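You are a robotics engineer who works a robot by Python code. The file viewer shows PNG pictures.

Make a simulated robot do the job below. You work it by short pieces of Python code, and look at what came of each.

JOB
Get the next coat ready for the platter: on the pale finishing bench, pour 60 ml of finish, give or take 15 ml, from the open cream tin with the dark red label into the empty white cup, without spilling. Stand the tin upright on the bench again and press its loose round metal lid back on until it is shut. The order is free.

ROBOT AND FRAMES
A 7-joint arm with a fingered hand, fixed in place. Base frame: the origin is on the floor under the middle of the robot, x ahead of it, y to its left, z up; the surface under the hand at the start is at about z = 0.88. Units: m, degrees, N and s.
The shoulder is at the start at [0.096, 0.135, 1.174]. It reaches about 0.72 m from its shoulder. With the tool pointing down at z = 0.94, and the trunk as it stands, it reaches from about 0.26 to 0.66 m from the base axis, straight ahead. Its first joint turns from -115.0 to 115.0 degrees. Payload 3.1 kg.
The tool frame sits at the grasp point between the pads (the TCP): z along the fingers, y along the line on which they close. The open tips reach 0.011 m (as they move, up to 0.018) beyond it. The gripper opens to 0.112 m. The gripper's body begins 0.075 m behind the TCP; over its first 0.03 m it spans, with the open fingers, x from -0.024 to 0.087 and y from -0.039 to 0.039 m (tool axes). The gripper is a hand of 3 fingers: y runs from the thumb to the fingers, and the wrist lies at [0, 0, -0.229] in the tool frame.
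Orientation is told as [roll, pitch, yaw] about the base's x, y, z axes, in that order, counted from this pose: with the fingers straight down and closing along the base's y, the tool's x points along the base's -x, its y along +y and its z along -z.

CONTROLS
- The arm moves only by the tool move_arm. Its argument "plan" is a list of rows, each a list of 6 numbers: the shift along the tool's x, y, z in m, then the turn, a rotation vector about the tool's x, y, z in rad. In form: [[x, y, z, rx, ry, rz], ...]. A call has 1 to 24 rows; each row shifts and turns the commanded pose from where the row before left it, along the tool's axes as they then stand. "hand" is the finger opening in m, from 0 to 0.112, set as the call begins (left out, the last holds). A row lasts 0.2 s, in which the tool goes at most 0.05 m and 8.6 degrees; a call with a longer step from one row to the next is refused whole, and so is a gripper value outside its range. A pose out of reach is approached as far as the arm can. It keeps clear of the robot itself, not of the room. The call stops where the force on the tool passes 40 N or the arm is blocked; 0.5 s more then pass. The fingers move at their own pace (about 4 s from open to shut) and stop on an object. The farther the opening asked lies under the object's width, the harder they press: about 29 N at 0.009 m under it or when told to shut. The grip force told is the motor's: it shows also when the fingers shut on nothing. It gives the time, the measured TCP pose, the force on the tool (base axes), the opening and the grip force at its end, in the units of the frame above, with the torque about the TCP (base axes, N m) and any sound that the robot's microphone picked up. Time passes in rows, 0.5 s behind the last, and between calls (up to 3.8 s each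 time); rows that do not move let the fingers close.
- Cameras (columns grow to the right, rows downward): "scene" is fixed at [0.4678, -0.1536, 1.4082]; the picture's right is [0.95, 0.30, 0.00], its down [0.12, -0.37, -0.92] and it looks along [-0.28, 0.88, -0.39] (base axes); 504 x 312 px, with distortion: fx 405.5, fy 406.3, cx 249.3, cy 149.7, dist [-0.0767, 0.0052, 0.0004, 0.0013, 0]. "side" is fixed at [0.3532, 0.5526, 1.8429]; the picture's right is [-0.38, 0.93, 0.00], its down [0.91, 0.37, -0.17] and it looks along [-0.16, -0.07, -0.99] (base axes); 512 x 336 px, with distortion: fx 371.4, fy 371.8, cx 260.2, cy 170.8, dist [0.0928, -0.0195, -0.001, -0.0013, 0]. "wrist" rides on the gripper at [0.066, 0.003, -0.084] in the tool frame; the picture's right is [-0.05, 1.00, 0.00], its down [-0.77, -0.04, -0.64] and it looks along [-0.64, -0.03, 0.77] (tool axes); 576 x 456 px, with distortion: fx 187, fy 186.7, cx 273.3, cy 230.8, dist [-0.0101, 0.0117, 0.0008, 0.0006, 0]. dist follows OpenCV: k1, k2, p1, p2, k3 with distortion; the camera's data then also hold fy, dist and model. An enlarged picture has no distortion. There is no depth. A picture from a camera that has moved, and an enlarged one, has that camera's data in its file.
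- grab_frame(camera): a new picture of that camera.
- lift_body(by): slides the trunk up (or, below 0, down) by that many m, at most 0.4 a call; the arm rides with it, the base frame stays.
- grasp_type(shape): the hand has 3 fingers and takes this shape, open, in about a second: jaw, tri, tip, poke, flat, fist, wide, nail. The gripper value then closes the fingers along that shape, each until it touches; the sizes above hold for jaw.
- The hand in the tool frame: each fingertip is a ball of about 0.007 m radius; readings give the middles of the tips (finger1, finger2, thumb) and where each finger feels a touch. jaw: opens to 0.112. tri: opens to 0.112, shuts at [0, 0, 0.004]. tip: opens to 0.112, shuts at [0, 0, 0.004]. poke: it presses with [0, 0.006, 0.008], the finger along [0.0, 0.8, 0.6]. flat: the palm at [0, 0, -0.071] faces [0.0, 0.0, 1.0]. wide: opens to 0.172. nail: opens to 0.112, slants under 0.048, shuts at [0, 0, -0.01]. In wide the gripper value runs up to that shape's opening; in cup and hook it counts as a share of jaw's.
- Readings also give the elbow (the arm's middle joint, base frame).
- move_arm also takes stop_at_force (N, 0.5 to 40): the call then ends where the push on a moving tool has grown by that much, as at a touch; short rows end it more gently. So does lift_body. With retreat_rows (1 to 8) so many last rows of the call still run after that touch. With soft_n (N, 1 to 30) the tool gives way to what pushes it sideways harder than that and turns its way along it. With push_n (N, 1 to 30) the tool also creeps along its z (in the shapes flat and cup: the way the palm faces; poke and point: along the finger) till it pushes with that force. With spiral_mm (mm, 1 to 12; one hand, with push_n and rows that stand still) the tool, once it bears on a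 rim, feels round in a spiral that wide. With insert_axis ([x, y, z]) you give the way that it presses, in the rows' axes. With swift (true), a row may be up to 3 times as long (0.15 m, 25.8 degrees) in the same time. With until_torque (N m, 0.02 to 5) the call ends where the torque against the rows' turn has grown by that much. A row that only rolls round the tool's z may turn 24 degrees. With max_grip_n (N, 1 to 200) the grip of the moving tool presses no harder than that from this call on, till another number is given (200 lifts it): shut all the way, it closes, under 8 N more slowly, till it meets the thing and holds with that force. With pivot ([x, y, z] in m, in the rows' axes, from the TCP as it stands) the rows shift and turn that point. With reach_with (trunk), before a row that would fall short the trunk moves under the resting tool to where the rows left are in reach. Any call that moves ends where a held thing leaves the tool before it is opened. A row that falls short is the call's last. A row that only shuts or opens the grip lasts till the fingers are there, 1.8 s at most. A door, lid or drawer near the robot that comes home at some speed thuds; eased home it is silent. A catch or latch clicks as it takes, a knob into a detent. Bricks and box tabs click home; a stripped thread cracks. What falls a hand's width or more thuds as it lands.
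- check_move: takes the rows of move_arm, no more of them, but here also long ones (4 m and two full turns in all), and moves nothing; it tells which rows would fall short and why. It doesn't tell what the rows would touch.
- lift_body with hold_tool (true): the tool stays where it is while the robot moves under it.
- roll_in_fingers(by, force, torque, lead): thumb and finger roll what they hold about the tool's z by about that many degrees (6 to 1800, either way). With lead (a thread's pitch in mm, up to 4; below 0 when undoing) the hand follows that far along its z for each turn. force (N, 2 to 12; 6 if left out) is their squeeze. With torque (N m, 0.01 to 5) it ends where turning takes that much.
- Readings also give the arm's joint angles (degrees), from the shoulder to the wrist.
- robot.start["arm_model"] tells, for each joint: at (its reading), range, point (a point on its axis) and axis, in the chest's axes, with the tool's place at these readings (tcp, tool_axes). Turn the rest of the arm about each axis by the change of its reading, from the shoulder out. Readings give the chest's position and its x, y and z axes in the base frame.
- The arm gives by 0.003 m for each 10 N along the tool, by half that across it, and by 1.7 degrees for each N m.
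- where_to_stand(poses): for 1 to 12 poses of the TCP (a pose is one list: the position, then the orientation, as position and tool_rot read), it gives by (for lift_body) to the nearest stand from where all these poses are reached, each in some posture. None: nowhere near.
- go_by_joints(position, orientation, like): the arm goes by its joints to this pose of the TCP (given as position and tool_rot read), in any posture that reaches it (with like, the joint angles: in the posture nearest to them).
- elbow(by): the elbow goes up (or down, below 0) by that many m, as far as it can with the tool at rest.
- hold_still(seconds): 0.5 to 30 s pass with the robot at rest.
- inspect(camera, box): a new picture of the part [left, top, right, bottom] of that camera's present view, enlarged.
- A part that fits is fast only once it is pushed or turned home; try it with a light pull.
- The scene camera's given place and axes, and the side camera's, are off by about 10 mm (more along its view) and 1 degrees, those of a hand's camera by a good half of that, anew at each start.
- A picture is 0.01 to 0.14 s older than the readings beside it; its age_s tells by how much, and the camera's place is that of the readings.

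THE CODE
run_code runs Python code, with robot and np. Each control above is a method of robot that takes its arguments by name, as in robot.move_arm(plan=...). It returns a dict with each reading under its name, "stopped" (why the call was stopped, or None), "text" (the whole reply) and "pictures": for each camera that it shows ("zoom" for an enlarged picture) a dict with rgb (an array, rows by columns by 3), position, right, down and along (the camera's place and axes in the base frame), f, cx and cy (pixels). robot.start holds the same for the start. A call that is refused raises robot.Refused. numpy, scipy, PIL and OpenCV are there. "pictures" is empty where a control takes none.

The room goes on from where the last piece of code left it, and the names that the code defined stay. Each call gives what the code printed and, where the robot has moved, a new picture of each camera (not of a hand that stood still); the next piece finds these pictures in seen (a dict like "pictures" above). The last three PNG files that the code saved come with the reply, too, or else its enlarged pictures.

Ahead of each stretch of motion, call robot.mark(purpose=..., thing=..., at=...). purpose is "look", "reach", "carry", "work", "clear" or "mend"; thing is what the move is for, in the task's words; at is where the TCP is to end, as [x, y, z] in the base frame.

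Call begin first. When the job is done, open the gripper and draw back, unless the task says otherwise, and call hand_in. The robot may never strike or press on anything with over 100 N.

Request:
begin()

```text
The code runs in /workdir/runs/start0.
clock: 0.0
position: [0.1544, 0.3925, 1.2444]
tool_rot: [-0.1, 0.0, -0.1]
wrist_force: [0.5, -0.7, -0.1]
ft_torque: [0.03, -0.03, -0.04]
grip_width: 0.1116
grip_force: 0.1
shape: jaw
fingertips: [[0.0109, 0.0629, 0.0055], [-0.0098, 0.0614, 0.0047], [-0.0003, -0.0628, 0.0042]]
joint angles: [-74.8, -2.2, 0.3, 86.4, 0.0, 93.1, -13.0]
elbow: [0.1023, 0.1681, 1.4303]
trunk travel left (down, up): [-0.771, 0.219]
chest position: [-0.0006, 0.0028, 1.1929]
chest axes: [[1.0, 0.0002, 0.0003], [-0.0002, 1.0, -0.0033], [-0.0003, 0.0033, 1.0]]
at 0 s; pictures: scene, wrist, side
```

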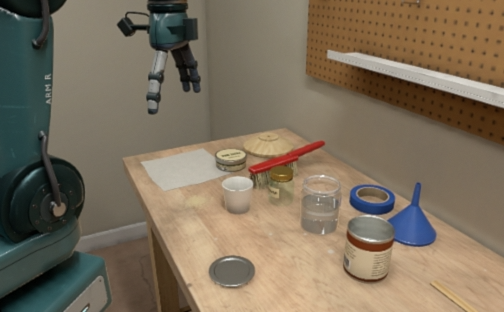

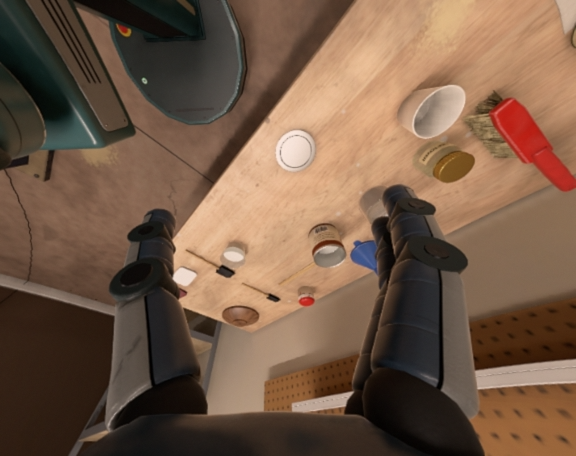

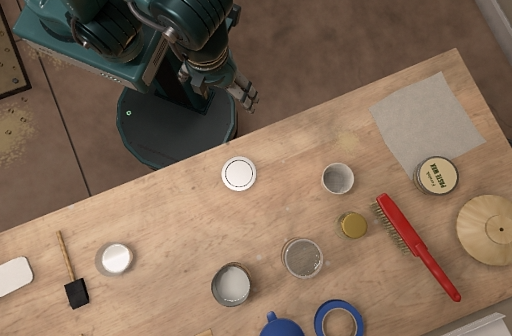

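```python
print(robot.start.keys())
print(robot.start['text'])
print(robot.start['arm_model'])
for k,v in robot.start['pictures'].items():
    print(k,{a:(b if a!='rgb' else b.shape) for a,b in v.items()})
z1=robot.inspect(camera='scene',box=[320,195,420,295])
z2=robot.inspect(camera='scene',box=[190,235,275,300])
z3=robot.inspect(camera='scene',box=[200,160,280,225])
print({a:(b if a!='rgb' else b.shape) for a,b in z1['pictures']['zoom'].items()})
print(z1['text'])
```

```text
dict_keys(['stopped', 'text', 'clock', 'position', 'tool_rot', 'wrist_force', 'ft_torque', 'grip_width', 'grip_force', 'shape', 'fingertips', 'joint angles', 'elbow', 'trunk travel left (down, up)', 'chest position', 'chest axes', 'pictures', 'arm_model'])
clock: 0.0
position: [0.1544, 0.3925, 1.2444]
tool_rot: [-0.1, 0.0, -0.1]
wrist_force: [0.5, -0.7, -0.1]
ft_torque: [0.03, -0.03, -0.04]
grip_width: 0.1116
grip_force: 0.1
shape: jaw
fingertips: [[0.0109, 0.0629, 0.0055], [-0.0098, 0.0614, 0.0047], [-0.0003, -0.0628, 0.0042]]
joint angles: [-74.8, -2.2, 0.3, 86.4, 0.0, 93.1, -13.0]
elbow: [0.1023, 0.1681, 1.4303]
trunk travel left (down, up): [-0.771, 0.219]
chest position: [-0.0006, 0.0028, 1.1929]
chest axes: [[1.0, 0.0002, 0.0003], [-0.0002, 1.0, -0.0033], [-0.0003, 0.0033, 1.0]]
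{'at': [-74.8, -2.19, 0.35, 86.42, 0.03, 93.11, -13.01], 'range': [[-112.0, 112.0], [-135.0, 135.0], [-18.0, 155.0], [2.0, 147.0], [-164.0, 164.0], [-115.0, 115.0], [-172.0, 172.0]], 'point': [[0.0603, -0.0036, -0.0999], [0.0971, 0.1313, -0.0195], [0.0971, 0.1312, 0.0005], [0.105, 0.1644, 0.2359], [0.1209, 0.2331, 0.2736], [0.1556, 0.3834, 0.2828], [0.1556, 0.3838, 0.2128]], 'axis': [[-0.0003, 0.0033, -1.0], [-0.0003, 0.0033, -1.0], [-0.9744, 0.225, 0.001], [-0.9744, 0.225, 0.001], [0.2247, 0.9726, 0.0595], [-0.9744, 0.225, 0.0015], [-0.0002, 0.0055, -1.0]], 'slides': [False, False, False, False, False, False, False], 'tcp': [0.1556, 0.3847, 0.0541], 'tool_axes': [[-1.0, -0.0002, 0.0002], [-0.0002, 1.0, 0.0055], [-0.0002, 0.0055, -1.0]]}
scene {'position': array([ 0.4678, -0.1536,  1.4082]), 'right': array([0.9528, 0.3035, 0.    ]), 'down': array([ 0.1181, -0.3709, -0.9211]), 'along': array([-0.2796,  0.8777, -0.3892]), 'f': 405.5, 'cx': 249.3, 'cy': 149.7, 'fy': 406.3, 'dist': array([-0.0767,  0.0052,  0.0004,  0.0013,  0.    ]), 'model': 'radial', 'age_s': 0.113, 'rgb': (312, 504, 3)}
wrist {'position': array([0.0885, 0.3956, 1.3294]), 'right': array([ 0.0462,  0.9989, -0.0012]), 'down': array([ 0.7703, -0.035 ,  0.6367]), 'along': array([ 0.636 , -0.0304, -0.7711]), 'f': 187.0, 'cx': 273.3, 'cy': 230.8, 'fy': 186.7, 'dist': array([-0.0101,  0.0117,  0.0008,  0.0006,  0.    ]), 'model': 'radial', 'age_s': 0.027, 'rgb': (456, 576, 3)}
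side {'position': array([0.3532, 0.5526, 1.8429]), 'right': array([-0.3801,  0.925 ,  0.    ]), 'down': array([ 0.9111,  0.3744, -0.1722]), 'along': array([-0.1592, -0.0654, -0.9851]), 'f': 371.4, 'cx': 260.2, 'cy': 170.8, 'fy': 371.8, 'dist': array([ 0.0928, -0.0195, -0.001 , -0.0013,  0.    ]), 'model': 'radial', 'age_s': 0.117, 'rgb': (336, 512, 3)}
{'position': array([ 0.4678, -0.1536,  1.4082]), 'right': array([0.9528, 0.3035, 0.    ]), 'down': array([ 0.1181, -0.3709, -0.9211]), 'along': array([-0.2796,  0.8777, -0.3892]), 'f': 1230.9, 'cx': -120.4, 'cy': -137.7, 'age_s': 0.113, 'rgb': (313, 504, 3)}
3.04 times; it has an f, cx and cy of its own
at 0 s; pictures: 002_zoom.png, 003_zoom.png, 004_zoom.png
```

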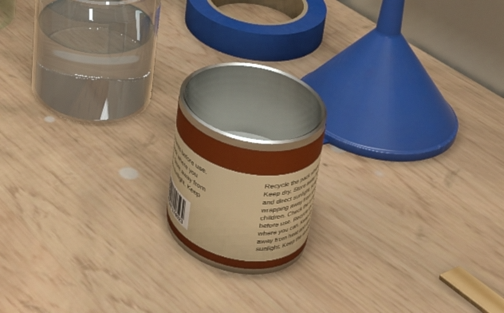

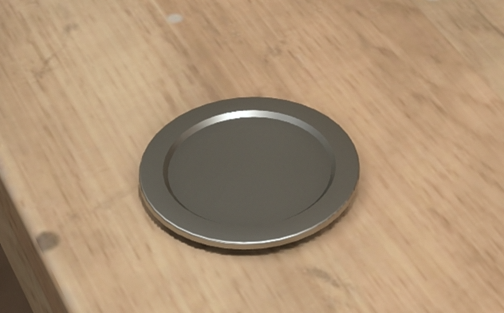

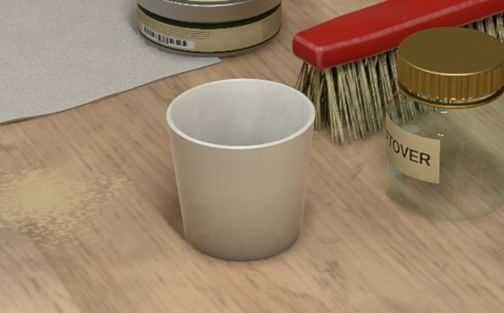

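```python
import cv2
from PIL import Image
from scipy.spatial.transform import Rotation as Rot
from scipy.optimize import least_squares
def zoom(cam,cx,cy,m=6):
    W,H={'scene':(504,312),'side':(512,336),'wrist':(576,456)}[cam]
    w=W/m/2;h=H/m/2
    cx=min(max(cx,w),W-w);cy=min(max(cy,h),H-h)
    return robot.inspect(camera=cam,box=[int(round(cx-w)),int(round(cy-h)),int(round(cx+w)),int(round(cy+h))])['pictures']['zoom']
def proj(p,X):
    X=np.atleast_2d(np.array(X,float))-p['position']
    x=X@p['right'];y=X@p['down'];z=X@p['along']
    x=x/z;y=y/z
    if 'dist' in p:
        k1,k2,p1,p2,k3=p['dist'];r2=x*x+y*y
        s=1+k1*r2+k2*r2**2+k3*r2**3
        x,y=x*s+2*p1*x*y+p2*(r2+2*x*x),y*s+p1*(r2+2*y*y)+2*p2*x*y
    return np.stack([p['f']*x+p['cx'],p.get('fy',p['f'])*y+p['cy']],1)
def ray(p,u,v):
    if 'dist' in p:
        K=np.array([[p['f'],0,p['cx']],[0,p.get('fy',p['f']),p['cy']],[0,0,1]])
        x,y=cv2.undistortPoints(np.array([[[u,v]]],float),K,np.array(p['dist']))[0,0]
    else:
        x=(u-p['cx'])/p['f'];y=(v-p['cy'])/p['f']
    d=x*p['right']+y*p['down']+p['along']
    return d/np.linalg.norm(d)
def onz(p,u,v,z):
    d=ray(p,u,v);return p['position']+d*(z-p['position'][2])/d[2]
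def tri(obs):
    A=np.zeros((3,3));b=np.zeros(3)
    for p,u,v in obs:
        d=ray(p,u,v);M=np.eye(3)-np.outer(d,d);A+=M;b+=M@p['position']
    X=np.linalg.solve(A,b)
    return X,[np.round(np.linalg.norm(np.cross(X-p['position'],ray(p,u,v))),4) for p,u,v in obs]
def save(name,ims,s=1,cols=None):
    if not isinstance(ims,list): ims=[ims]
    ims=[(i['rgb'] if isinstance(i,dict) else i) for i in ims]
    ims=[cv2.resize(np.ascontiguousarray(i).astype(np.uint8),None,fx=s,fy=s,interpolation=cv2.INTER_CUBIC) for i in ims]
    h=max(i.shape[0] for i in ims);w=max(i.shape[1] for i in ims)
    cols=cols or len(ims);rows=(len(ims)+cols-1)//cols
    out=np.zeros((h*rows,w*cols,3),np.uint8)
    for k,i in enumerate(ims):
        r,c=divmod(k,cols);out[r*h:r*h+i.shape[0],c*w:c*w+i.shape[1]]=i
    Image.fromarray(out).save(name)
P0=robot.start['pictures']
Z={}
for n,a,b,c in [('tin',(369,247),(231,284),(327,245)),('lid',(232,271),(239,174),(295,150)),('cup',(237,194),(338,178),(432,111))]:
    Z[n]={'scene':zoom('scene',*a,m=4 if n=='tin' else 6),'side':zoom('side',*b),'wrist':zoom('wrist',*c)}
    save(n+'.png',list(Z[n].values()))
print(tri([(P0['scene'],232,270),(P0['side'],239,174),(P0['wrist'],295,150)]))
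print(tri([(P0['scene'],371,229),(P0['side'],231,286),(P0['wrist'],329,255)]))
print(tri([(P0['scene'],237,184),(P0['side'],338,178),(P0['wrist'],439,111)]))
```

```text
(array([0.22943188, 0.44255419, 0.87673488]), [np.float64(0.0121), np.float64(0.004), np.float64(0.0085)])
(array([0.48564288, 0.5346342 , 0.96710948]), [np.float64(0.0073), np.float64(0.0056), np.float64(0.002)])
(array([0.1563904 , 0.68157318, 0.94042026]), [np.float64(0.0128), np.float64(0.0075), np.float64(0.0074)])
at 0 s; pictures: tin.png, lid.png, cup.png
```

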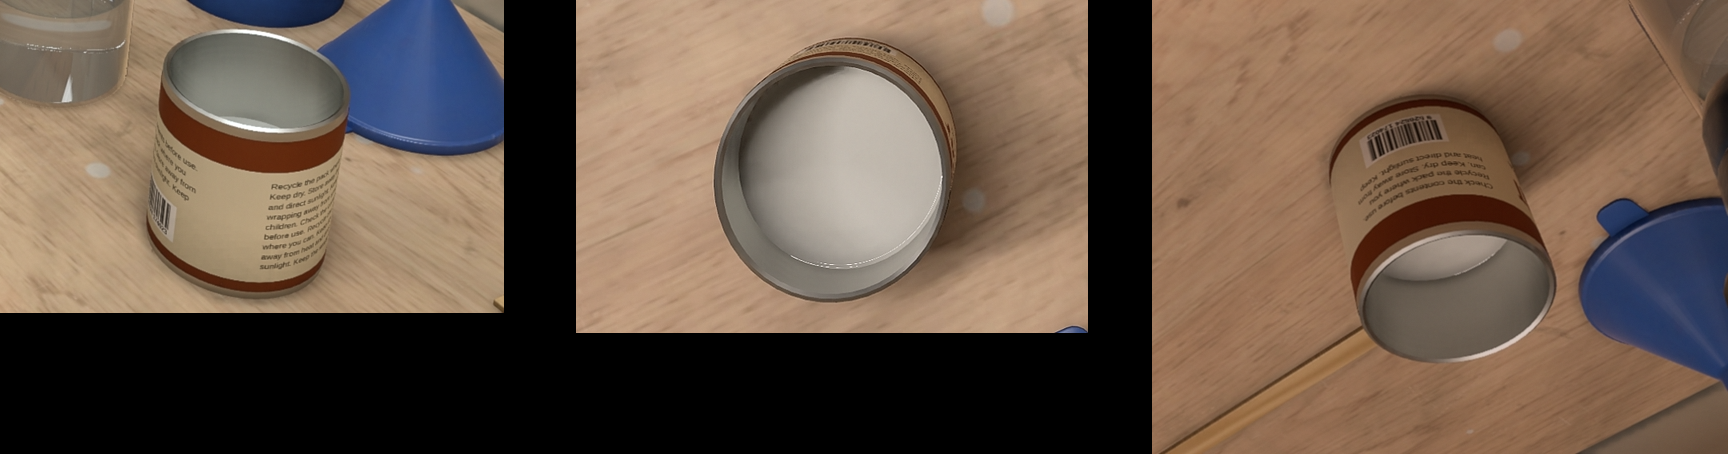

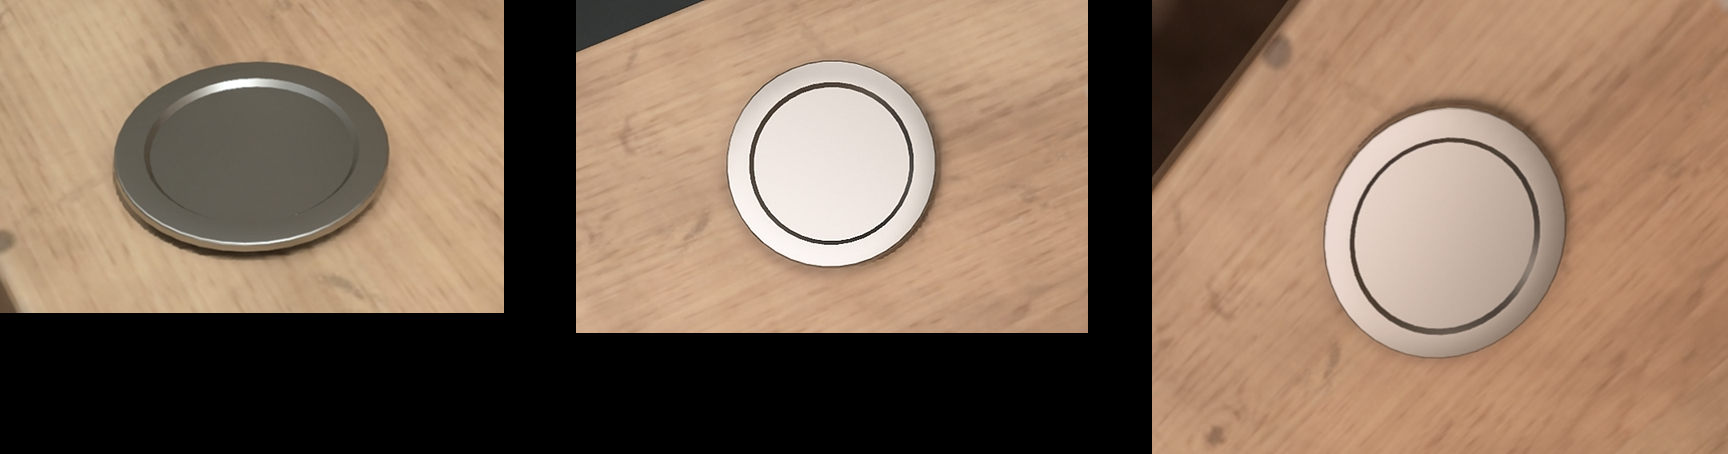

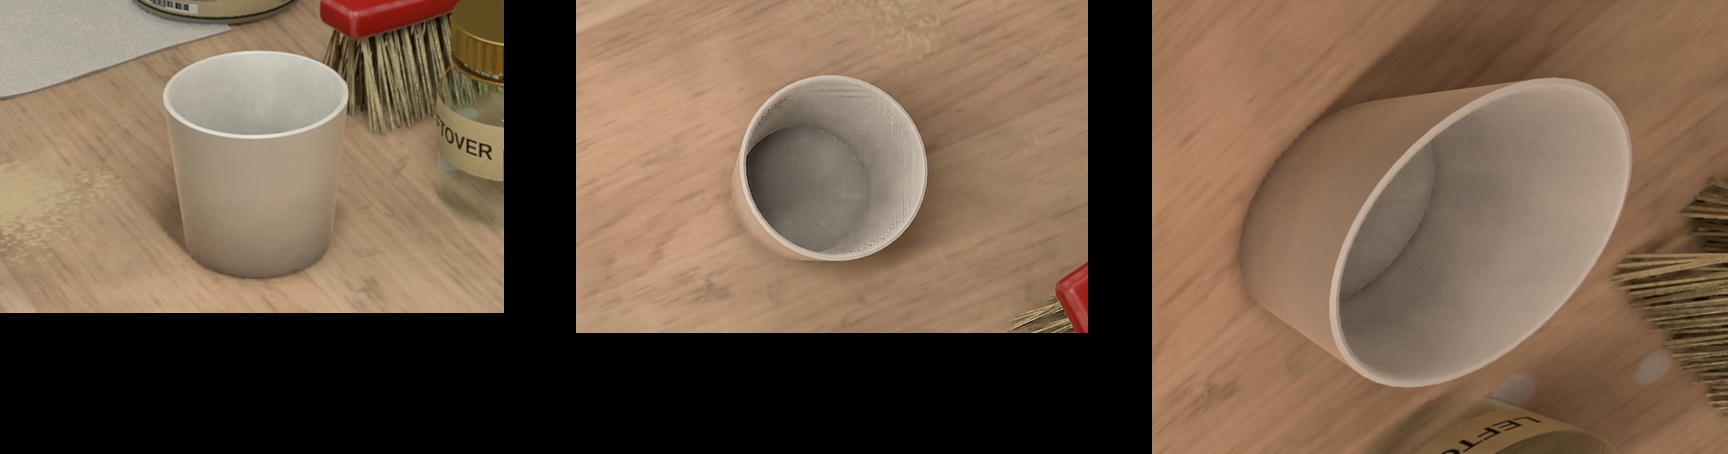

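```python
import time
def mosaic(cam,box,m=4):
    W,H={'scene':(504,312),'side':(512,336),'wrist':(576,456)}[cam]
    w=W/m;h=H/m
    xs=np.linspace(box[0]+w/2,box[2]-w/2,max(1,int(np.ceil((box[2]-box[0]-w)/(w*0.85)))+1))
    ys=np.linspace(box[1]+h/2,box[3]-h/2,max(1,int(np.ceil((box[3]-box[1]-h)/(h*0.85)))+1))
    tiles=[zoom(cam,x,y,m) for y in ys for x in xs]
    b=P0[cam];f=b['f']*m;cx=(b['cx']-box[0])*m;cy=(b['cy']-box[1])*m
    OW=int((box[2]-box[0])*m);OH=int((box[3]-box[1])*m)
    acc=np.zeros((OH,OW,3));ws=np.zeros((OH,OW))
    for t in tiles:
        s=f/t['f'];A=np.array([[s,0,cx-s*t['cx']],[0,s,cy-s*t['cy']]])
        hh,ww=t['rgb'].shape[:2]
        wt=np.outer(np.minimum(np.arange(hh),np.arange(hh)[::-1]),np.minimum(np.arange(ww),np.arange(ww)[::-1])).astype(np.float32)
        wt=cv2.warpAffine(wt,A,(OW,OH))
        acc+=cv2.warpAffine(t['rgb'].astype(np.float32),A,(OW,OH),flags=cv2.INTER_CUBIC,borderMode=cv2.BORDER_REPLICATE)*wt[...,None];ws+=wt
    out={k:tiles[0][k] for k in('position','right','down','along')}
    out.update(f=f,cx=cx,cy=cy,rgb=np.clip(acc/np.maximum(ws,1e-6)[...,None],0,255).astype(np.uint8))
    return out
t=time.time()
M0={'scene':mosaic('scene',[100,0,504,312],4),'side':mosaic('side',[60,30,512,336],4),'wrist':mosaic('wrist',[110,0,576,340],4)}
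print(time.time()-t)
for k in M0: save('m_'+k+'.png',M0[k])
```

```text
41.33782696723938
at 0 s; pictures: m_scene.png, m_side.png, m_wrist.png
```

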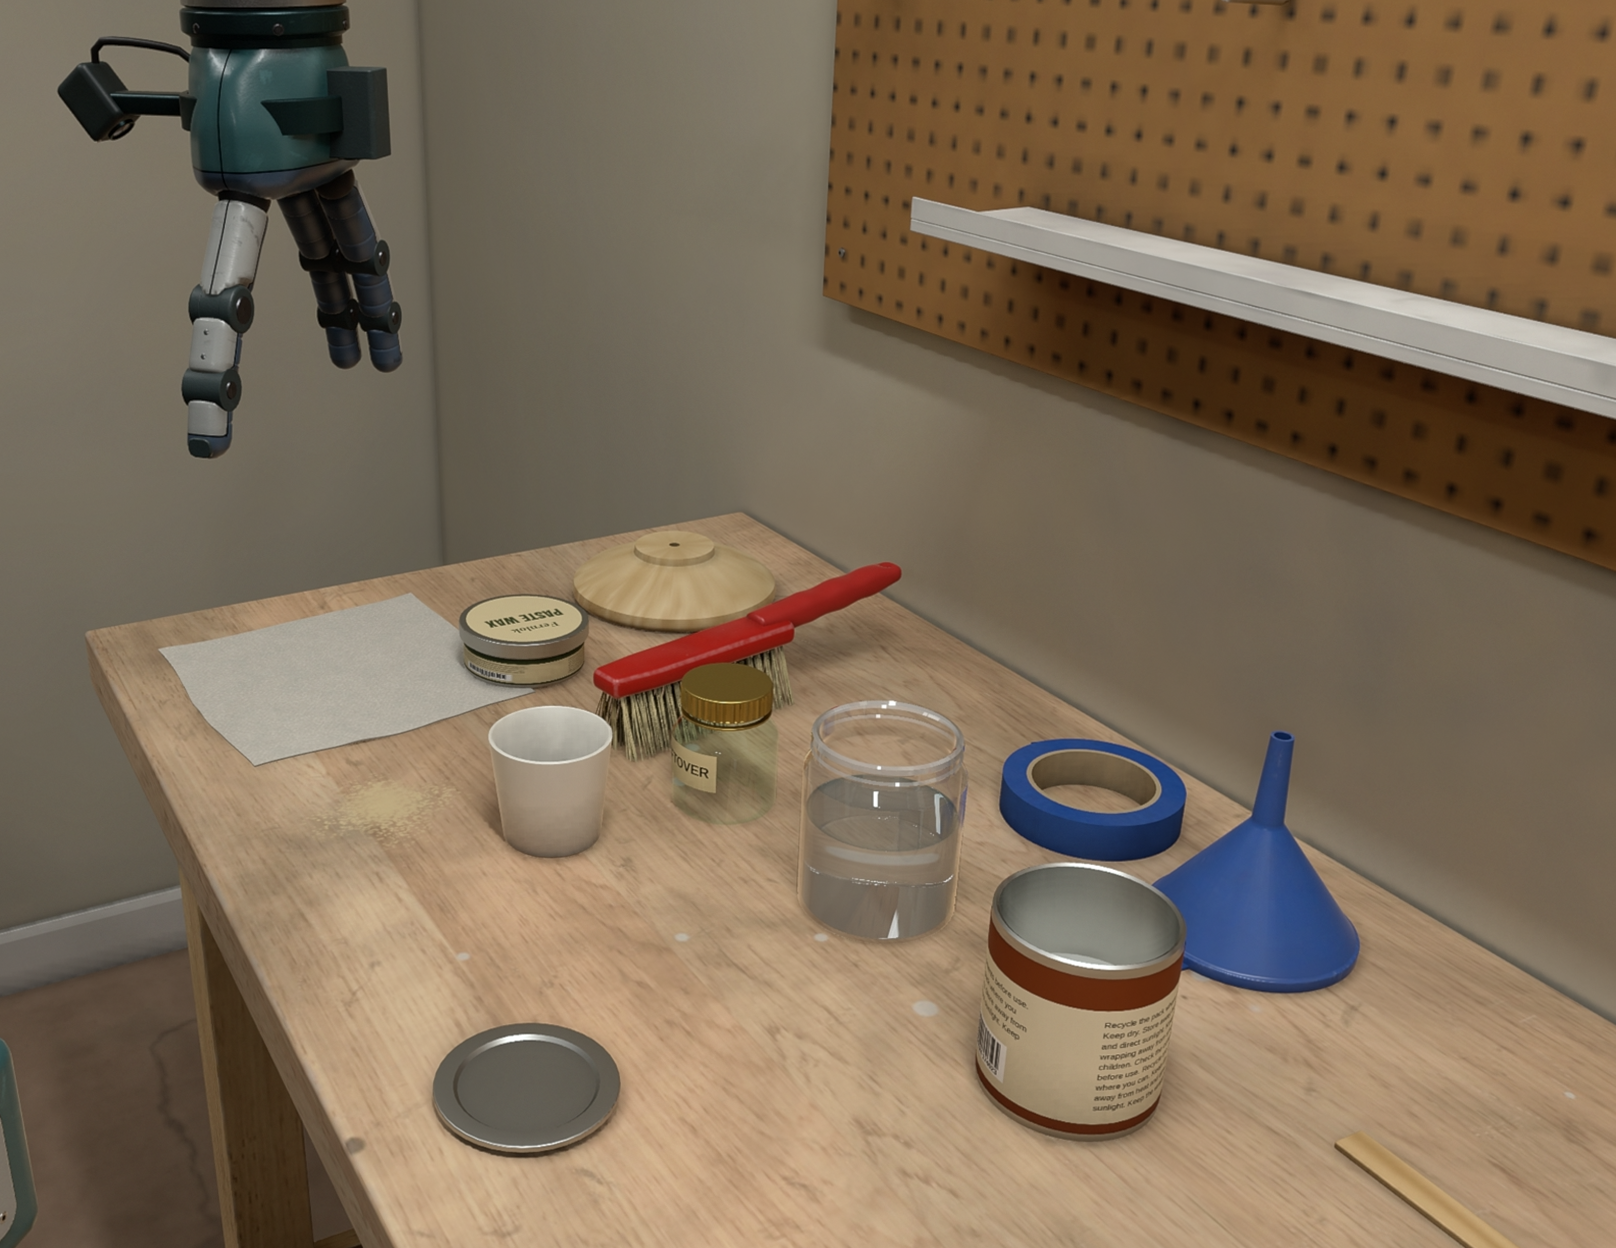

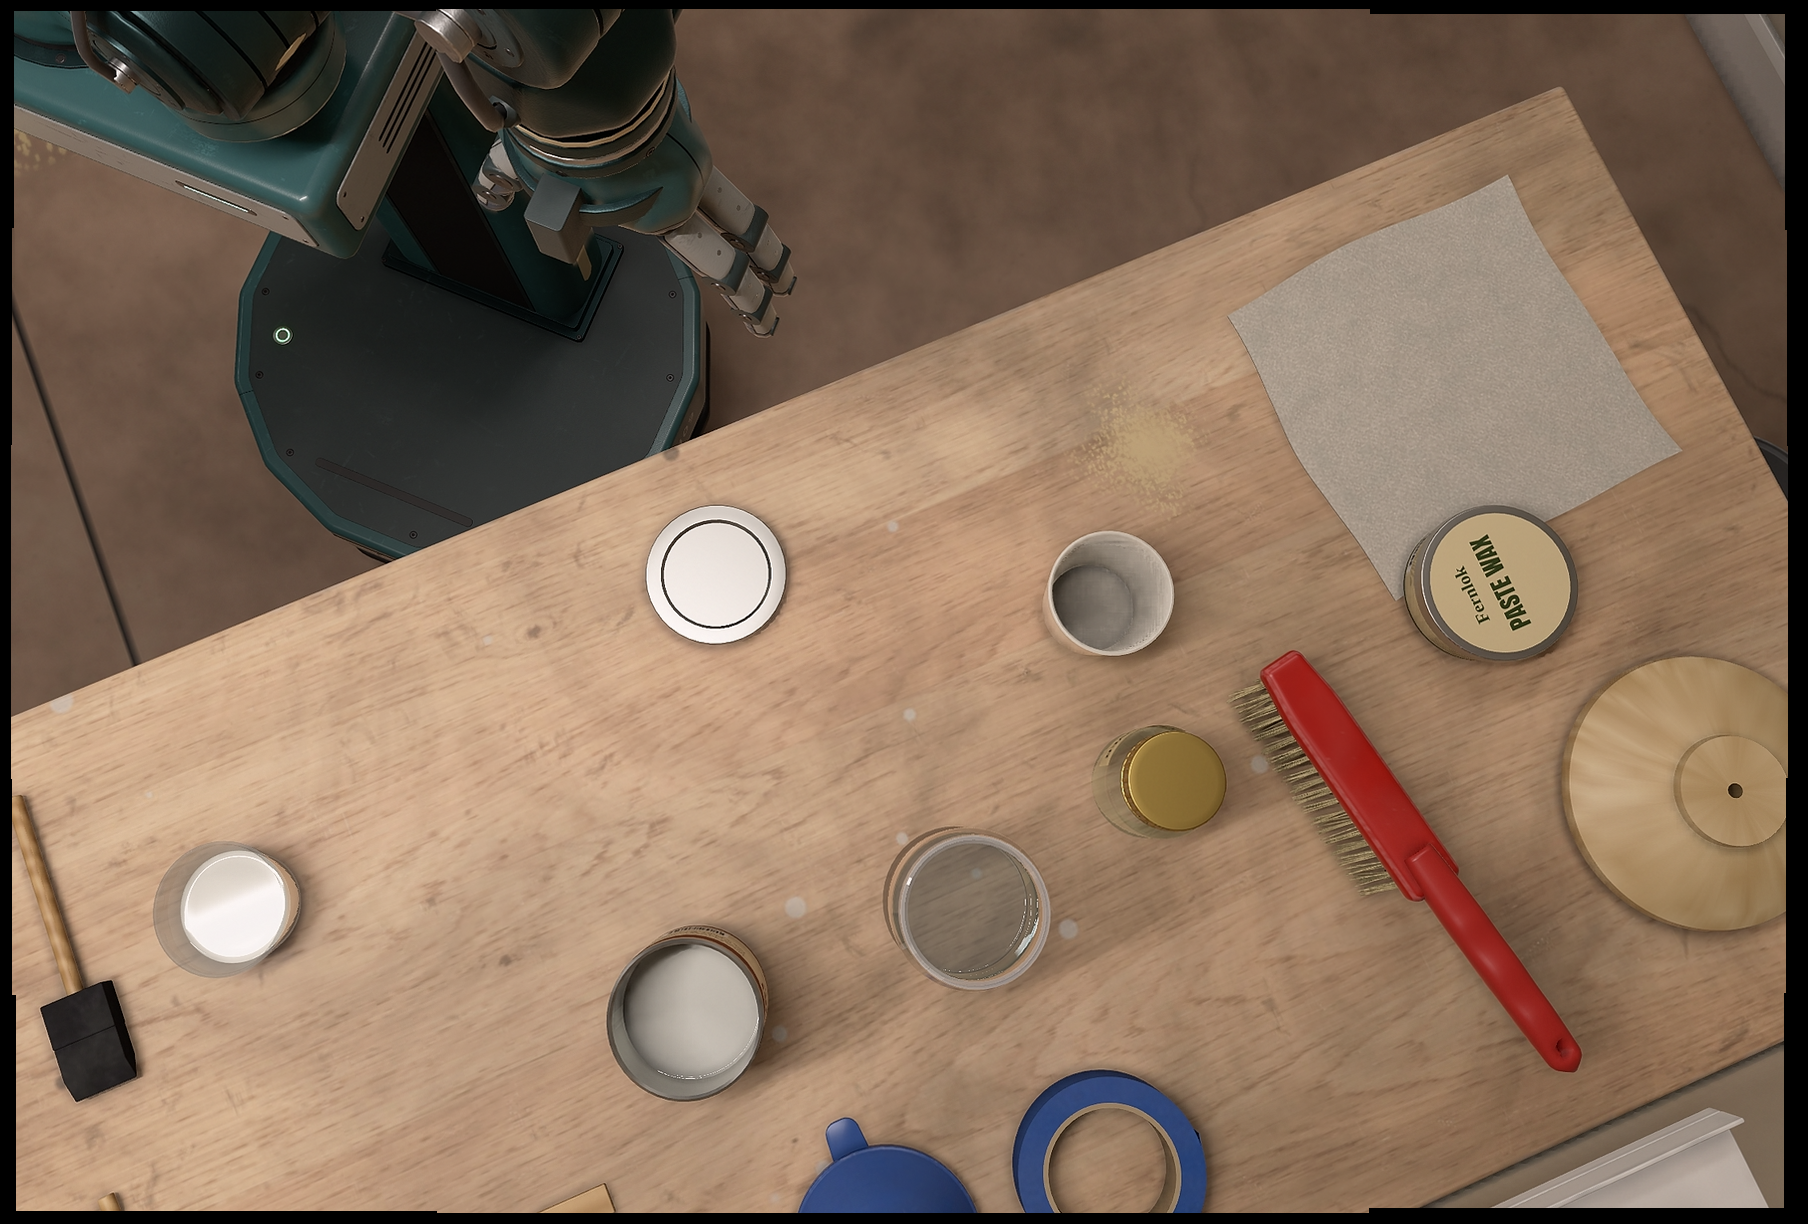

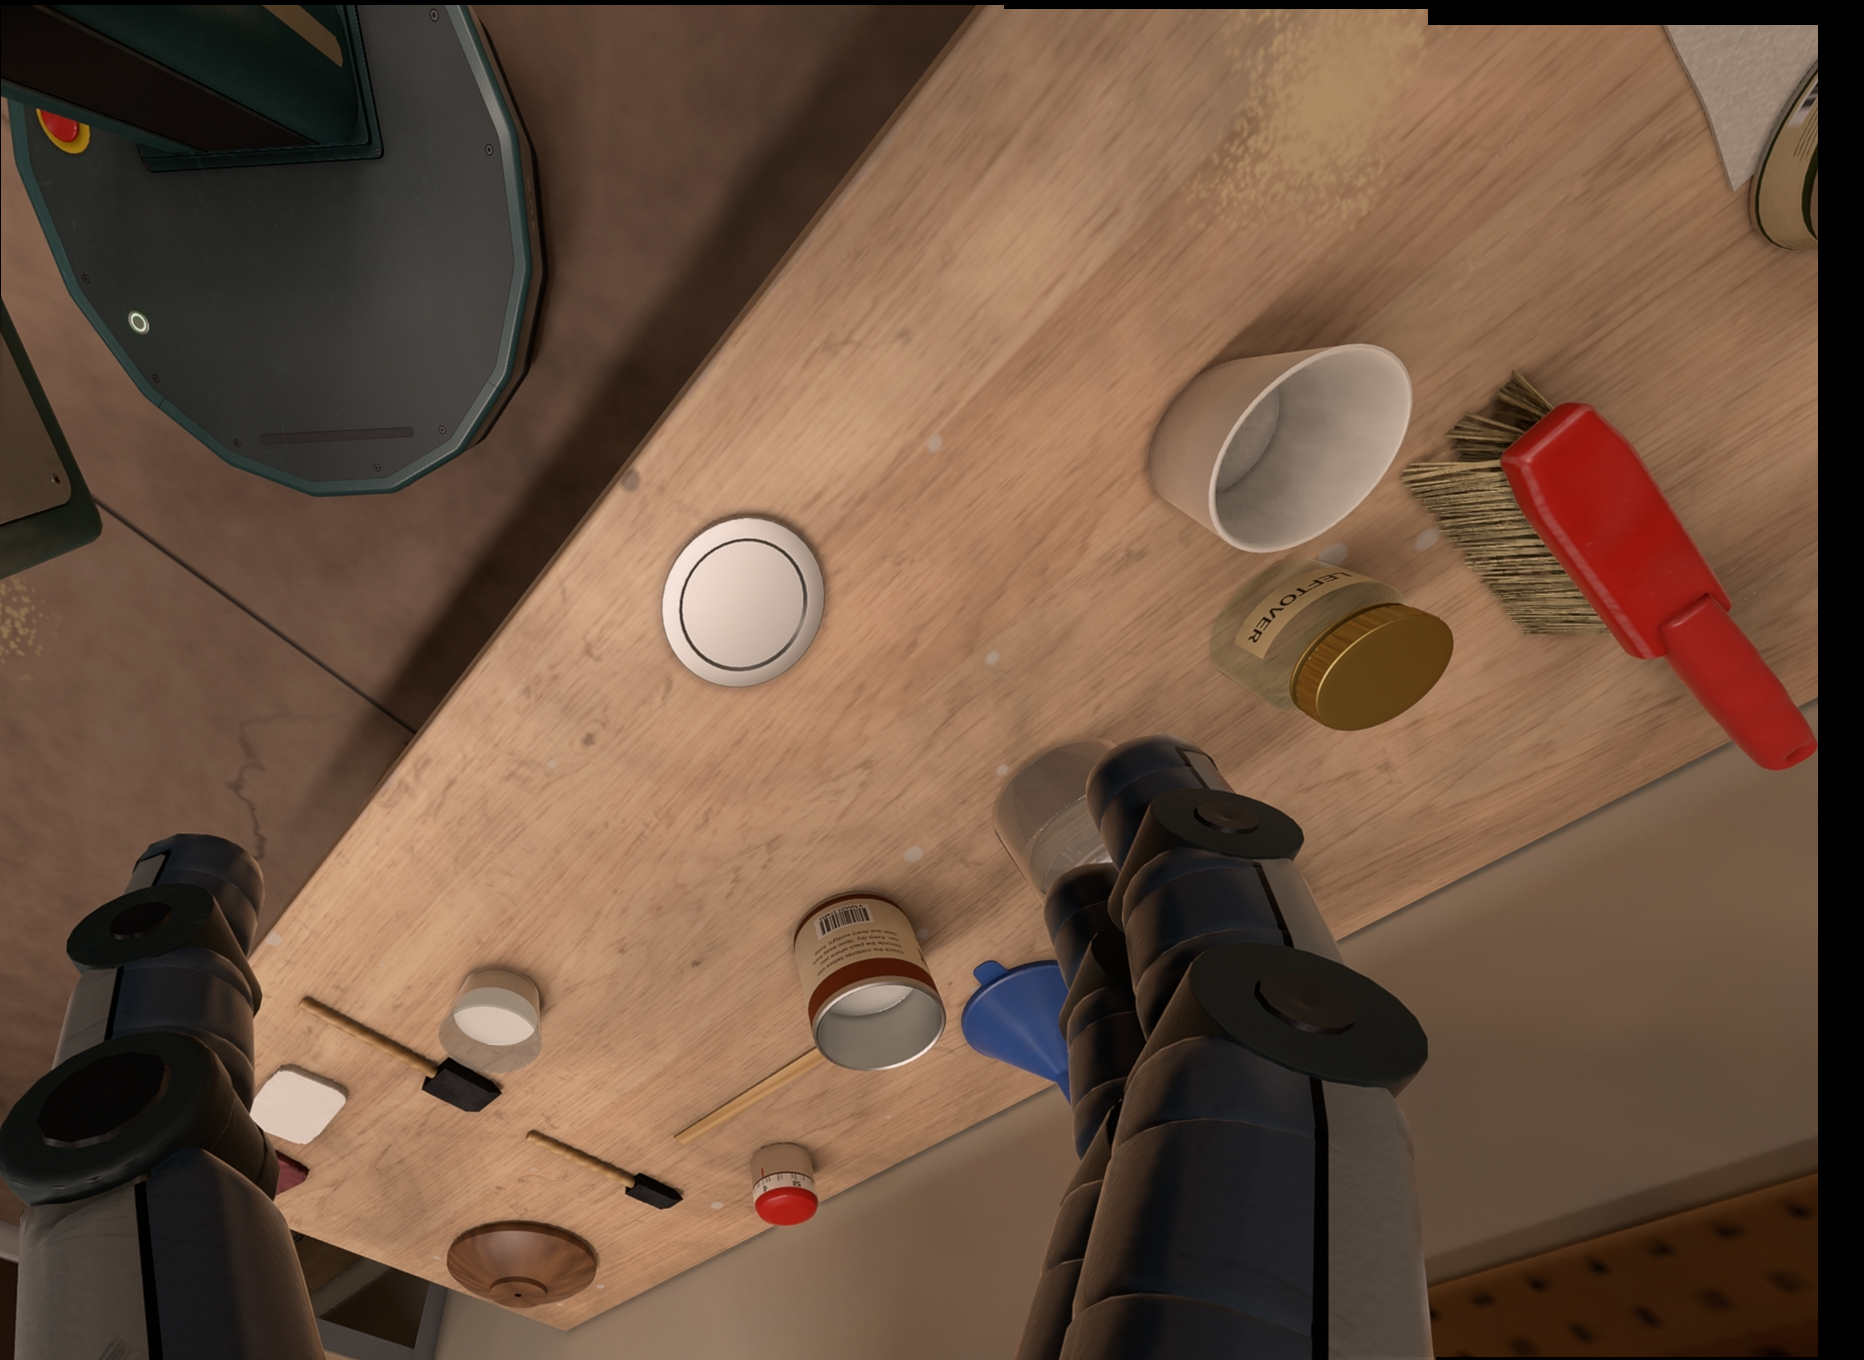

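```python
R0=np.array([[-1,0,0],[0,1,0],[0,0,-1.]])
def toolR(rpy): return Rot.from_euler('xyz',rpy,degrees=True).as_matrix()@R0
def rpyof(R): return Rot.from_matrix(R@R0.T).as_euler('xyz',degrees=True)
S0=robot.start
def tips(S): return np.array(S['position'])+np.array(S['fingertips'])@toolR(S['tool_rot']).T
CAL={k:np.zeros(6) for k in('scene','side','wrist')}
def corr(p,cam,c=None):
    c=CAL[cam] if c is None else c
    A=np.stack([p['right'],p['down'],p['along']],1)
    U,_,Vt=np.linalg.svd(A);A=U@Vt
    B=A@Rot.from_rotvec(c[3:]).as_matrix()
    q=dict(p);q.update(position=p['position']+A@c[:3],right=B[:,0],down=B[:,1],along=B[:,2]);return q
def O(**k): return [(c,M0[c],np.array(v,float)) for c,v in k.items()]
planar=[O(scene=(462,956),side=(892,526),wrist=(934,443)),O(scene=(681,937),side=(909,715),wrist=(992,658)),O(scene=(821,937),side=(901,839),wrist=(1002,770)),
O(scene=(925,1008),side=(795,907),wrist=(913,854)),O(scene=(354,1144),side=(671,454),wrist=(630,480)),O(scene=(256,765),side=(1228,317)),O(scene=(159,648),side=(1507,175)),
O(scene=(412,593),side=(1680,451)),O(scene=(535,691),side=(1397,599),wrist=(1734,190)),O(scene=(86,632),side=(1561,86)),O(side=(62,704),wrist=(274,940)),O(side=(534,632),wrist=(589,739)),
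O(side=(505,961),wrist=(696,964)),O(side=(1259,764),wrist=(1333,553))]
free=[O(scene=(674,545),side=(1735,791)),O(side=(283,335),wrist=(139,322)),O(side=(413,535),wrist=(377,467)),O(side=(670,377),wrist=(489,150)),O(side=(672,294),wrist=(434,15)),O(side=(259,374),wrist=(155,378)),O(side=(265,291),wrist=(86,278)),O(side=(290,452),wrist=(237,443))]
T=tips(S0)
known=[(T[0],O(scene=(344,352),side=(781,279)),3),(T[1],O(scene=(386,356),side=(762,320)),3),(T[2],O(scene=(210,438)),3)]
ZB=[0.88,0.01]
def BA(verbose=True):
    cams=['scene','side','wrist']
    X0=[tri([(corr(p,c),*uv) for c,p,uv in o])[0] for o in planar+free]
    x0=np.concatenate([CAL[c] for c in cams]+[[ZB[0]]]+[x[:2] for x in X0[:len(planar)]]+X0[len(planar):])
    def res(x,show=False):
        C={c:x[6*i:6*i+6] for i,c in enumerate(cams)};zb=x[18];k=19;r=[]
        cache={}
        def g(p,c):
            if id(p) not in cache: cache[id(p)]=corr(p,c,C[c])
            return cache[id(p)]
        for c in cams:
            s=0.6 if c=='wrist' else 1
            r+=list(C[c]/(s*np.array([.006,.006,.01,.01,.01,.01])))
        r.append((zb-ZB[0])/ZB[1])
        for i,o in enumerate(planar+free):
            if i<len(planar): X=np.r_[x[k:k+2],zb];k+=2
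            else: X=x[k:k+3];k+=3
            e=[proj(g(p,c),X)[0]-uv for c,p,uv in o]
            if show: print(np.round(X,4),np.round(e,1).tolist())
            r+=list(np.ravel(e))
        for X,o,s in known:
            e=[proj(g(p,c),X)[0]-uv for c,p,uv in o]
            if show: print('k',np.round(X,4),np.round(e,1).tolist())
            r+=list(np.ravel(e)/s)
        return np.array(r)
    s=least_squares(res,x0,loss='soft_l1',f_scale=2,x_scale=0.01)
    if verbose: res(s.x,True)
    cov=np.linalg.inv(s.jac.T@s.jac);sd=np.sqrt(np.diag(cov))
    for i,c in enumerate(cams): CAL[c]=s.x[6*i:6*i+6];print(c,np.round(CAL[c][:3]*1e3,1),np.round(np.degrees(CAL[c][3:]),2),np.round(sd[6*i:6*i+3]*1e3,1))
    print('zb',s.x[18],sd[18:21]);return s.x[18]
zb=BA()
```

```text
[0.1521 0.5325 0.8776] [[0.1, -0.3], [0.3, -0.2], [-0.3, 0.1]]
[0.2634 0.588  0.8776] [[0.5, -0.4], [0.2, -0.3], [-0.4, -0.2]]
[0.3386 0.6123 0.8776] [[0.2, -0.1], [0.6, 0.0], [-0.7, -0.2]]
[0.4033 0.5655 0.8776] [[-0.3, 0.1], [0.2, 0.4], [-0.2, 0.0]]
[0.1617 0.3782 0.8776] [[-0.2, 0.1], [-0.3, -0.7], [0.6, 0.5]]
[-0.0664  0.6901  0.8776] [[-0.1, 0.7], [0.3, 0.1]]
[-0.234   0.8339  0.8776] [[-0.3, 1.4], [0.5, 0.3]]
[-0.0912  0.999   0.8776] [[-0.5, 0.4], [0.1, 0.4]]
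[0.0743 0.8566 0.8776] [[-0.1, -0.4], [0.8, 1.4], [-0.9, -0.9]]
[-0.3106  0.848   0.8776] [[0.2, -1.9], [-0.5, -0.2]]
[0.4624 0.0785 0.8776] [[-0.2, 0.2], [0.2, -0.5]]
[0.3049 0.3422 0.8776] [[0.2, -0.2], [-0.1, 0.3]]
[0.5024 0.4091 0.8776] [[0.0, 0.4], [-0.3, -0.7]]
[0.2155 0.7877 0.8776] [[-32.7, -1.4], [47.0, 1.9]]
[0.1207 1.0707 0.9203] [[0.6, 0.1], [0.1, -0.4]]
[ 0.0769 -0.1882  0.2403] [[0.1, 0.1], [-0.1, -0.0]]
[0.2292 0.0394 0.2348] [[0.1, 0.0], [-0.1, 0.0]]
[-0.0403  0.2324  0.2427] [[-0.1, -0.0], [0.1, -0.1]]
[-0.1315  0.1962  0.2381] [[0.0, 0.0], [-0.0, 0.0]]
[ 0.1279 -0.1935  0.241 ] [[-0.0, -0.0], [0.1, -0.0]]
[ 0.0372 -0.231   0.2359] [[0.2, 0.2], [-0.2, -0.0]]
[ 0.1957 -0.1234  0.2404] [[0.1, 0.0], [-0.1, 0.0]]
k [0.1436 0.4554 1.2388] [[-1.3, 1.6], [0.7, -0.4]]
k [0.1643 0.4539 1.2396] [[-1.1, 0.3], [-2.3, 0.2]]
k [0.1546 0.3297 1.2403] [[1.6, -1.7]]
scene [-4.3 -5.3 -5.2] [-0.21 -0.84 -0.07] [3.1 1.5 6.1]
side [-3.3 -7.9  5.8] [-0.44  0.05  0.28] [2.  2.4 5.8]
wrist [-2.2  1.7  7.7] [ 0.32  0.1  -0.04] [1.2 1.8 1.4]
zb 0.877602819103084 [0.00339976 0.00127487 0.00153283]
at 0 s; pictures: none, as the robot has not moved
```

```python
planar[-1]=O(side=(1259,764),wrist=(1427,540))
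zb=BA(False)
def circ(c,r,n=360,R=None):
    a=np.linspace(0,2*np.pi,n,endpoint=False);P=np.stack([r*np.cos(a),r*np.sin(a),0*a],1)
    if R is not None: P=P@R.T
    return np.array(c)+P
def cdist(p,c,r,pts,R=None):
    Q=proj(p,circ(c,r,720,R));cc=Q.mean(0);out=[]
    for q in pts:
        i=np.argmin(((Q-q)**2).sum(1));t=Q[(i+1)%720]-Q[i-1];n=np.array([t[1],-t[0]]);n/=np.linalg.norm(n)
        if n@(Q[i]-cc)<0:n=-n
        out.append(n@(q-Q[i]))
    return np.array(out)
def fitc(obs,x0,fix={}):
    idx=[i for i in range(4) if i not in fix];x0=np.array(x0,float)
    for i in fix:x0[i]=fix[i]
    def res(y):
        x=x0.copy();x[idx]=y
        return np.concatenate([cdist(p,x[:3],x[3],np.array(pts,float)) for p,pts in obs])
    s=least_squares(res,x0[idx],x_scale=0.001,loss='soft_l1');x0[idx]=s.x
    return x0,np.round(np.sqrt(np.mean(s.fun**2)),2)
for n in Z:
    save(n+'.png',[Z[n]['scene']['rgb'][:,90:410],Z[n]['side']['rgb'][:,110:410],Z[n]['wrist']['rgb'][60:400,80:490]],s=1.8)
```

```text
scene [-4.4 -5.5 -5.1] [-0.23 -0.83 -0.05] [3.1 1.5 6.1]
side [-1.7 -7.3  5.5] [-0.4 -0.1  0.3] [2.  2.4 5.8]
wrist [-1.8  2.3  8. ] [ 0.34 -0.03 -0.15] [1.2 1.7 1.4]
zb 0.8782804838755597 [0.0033816  0.00126234 0.00149545]
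at 0 s; pictures: none, as the robot has not moved
```

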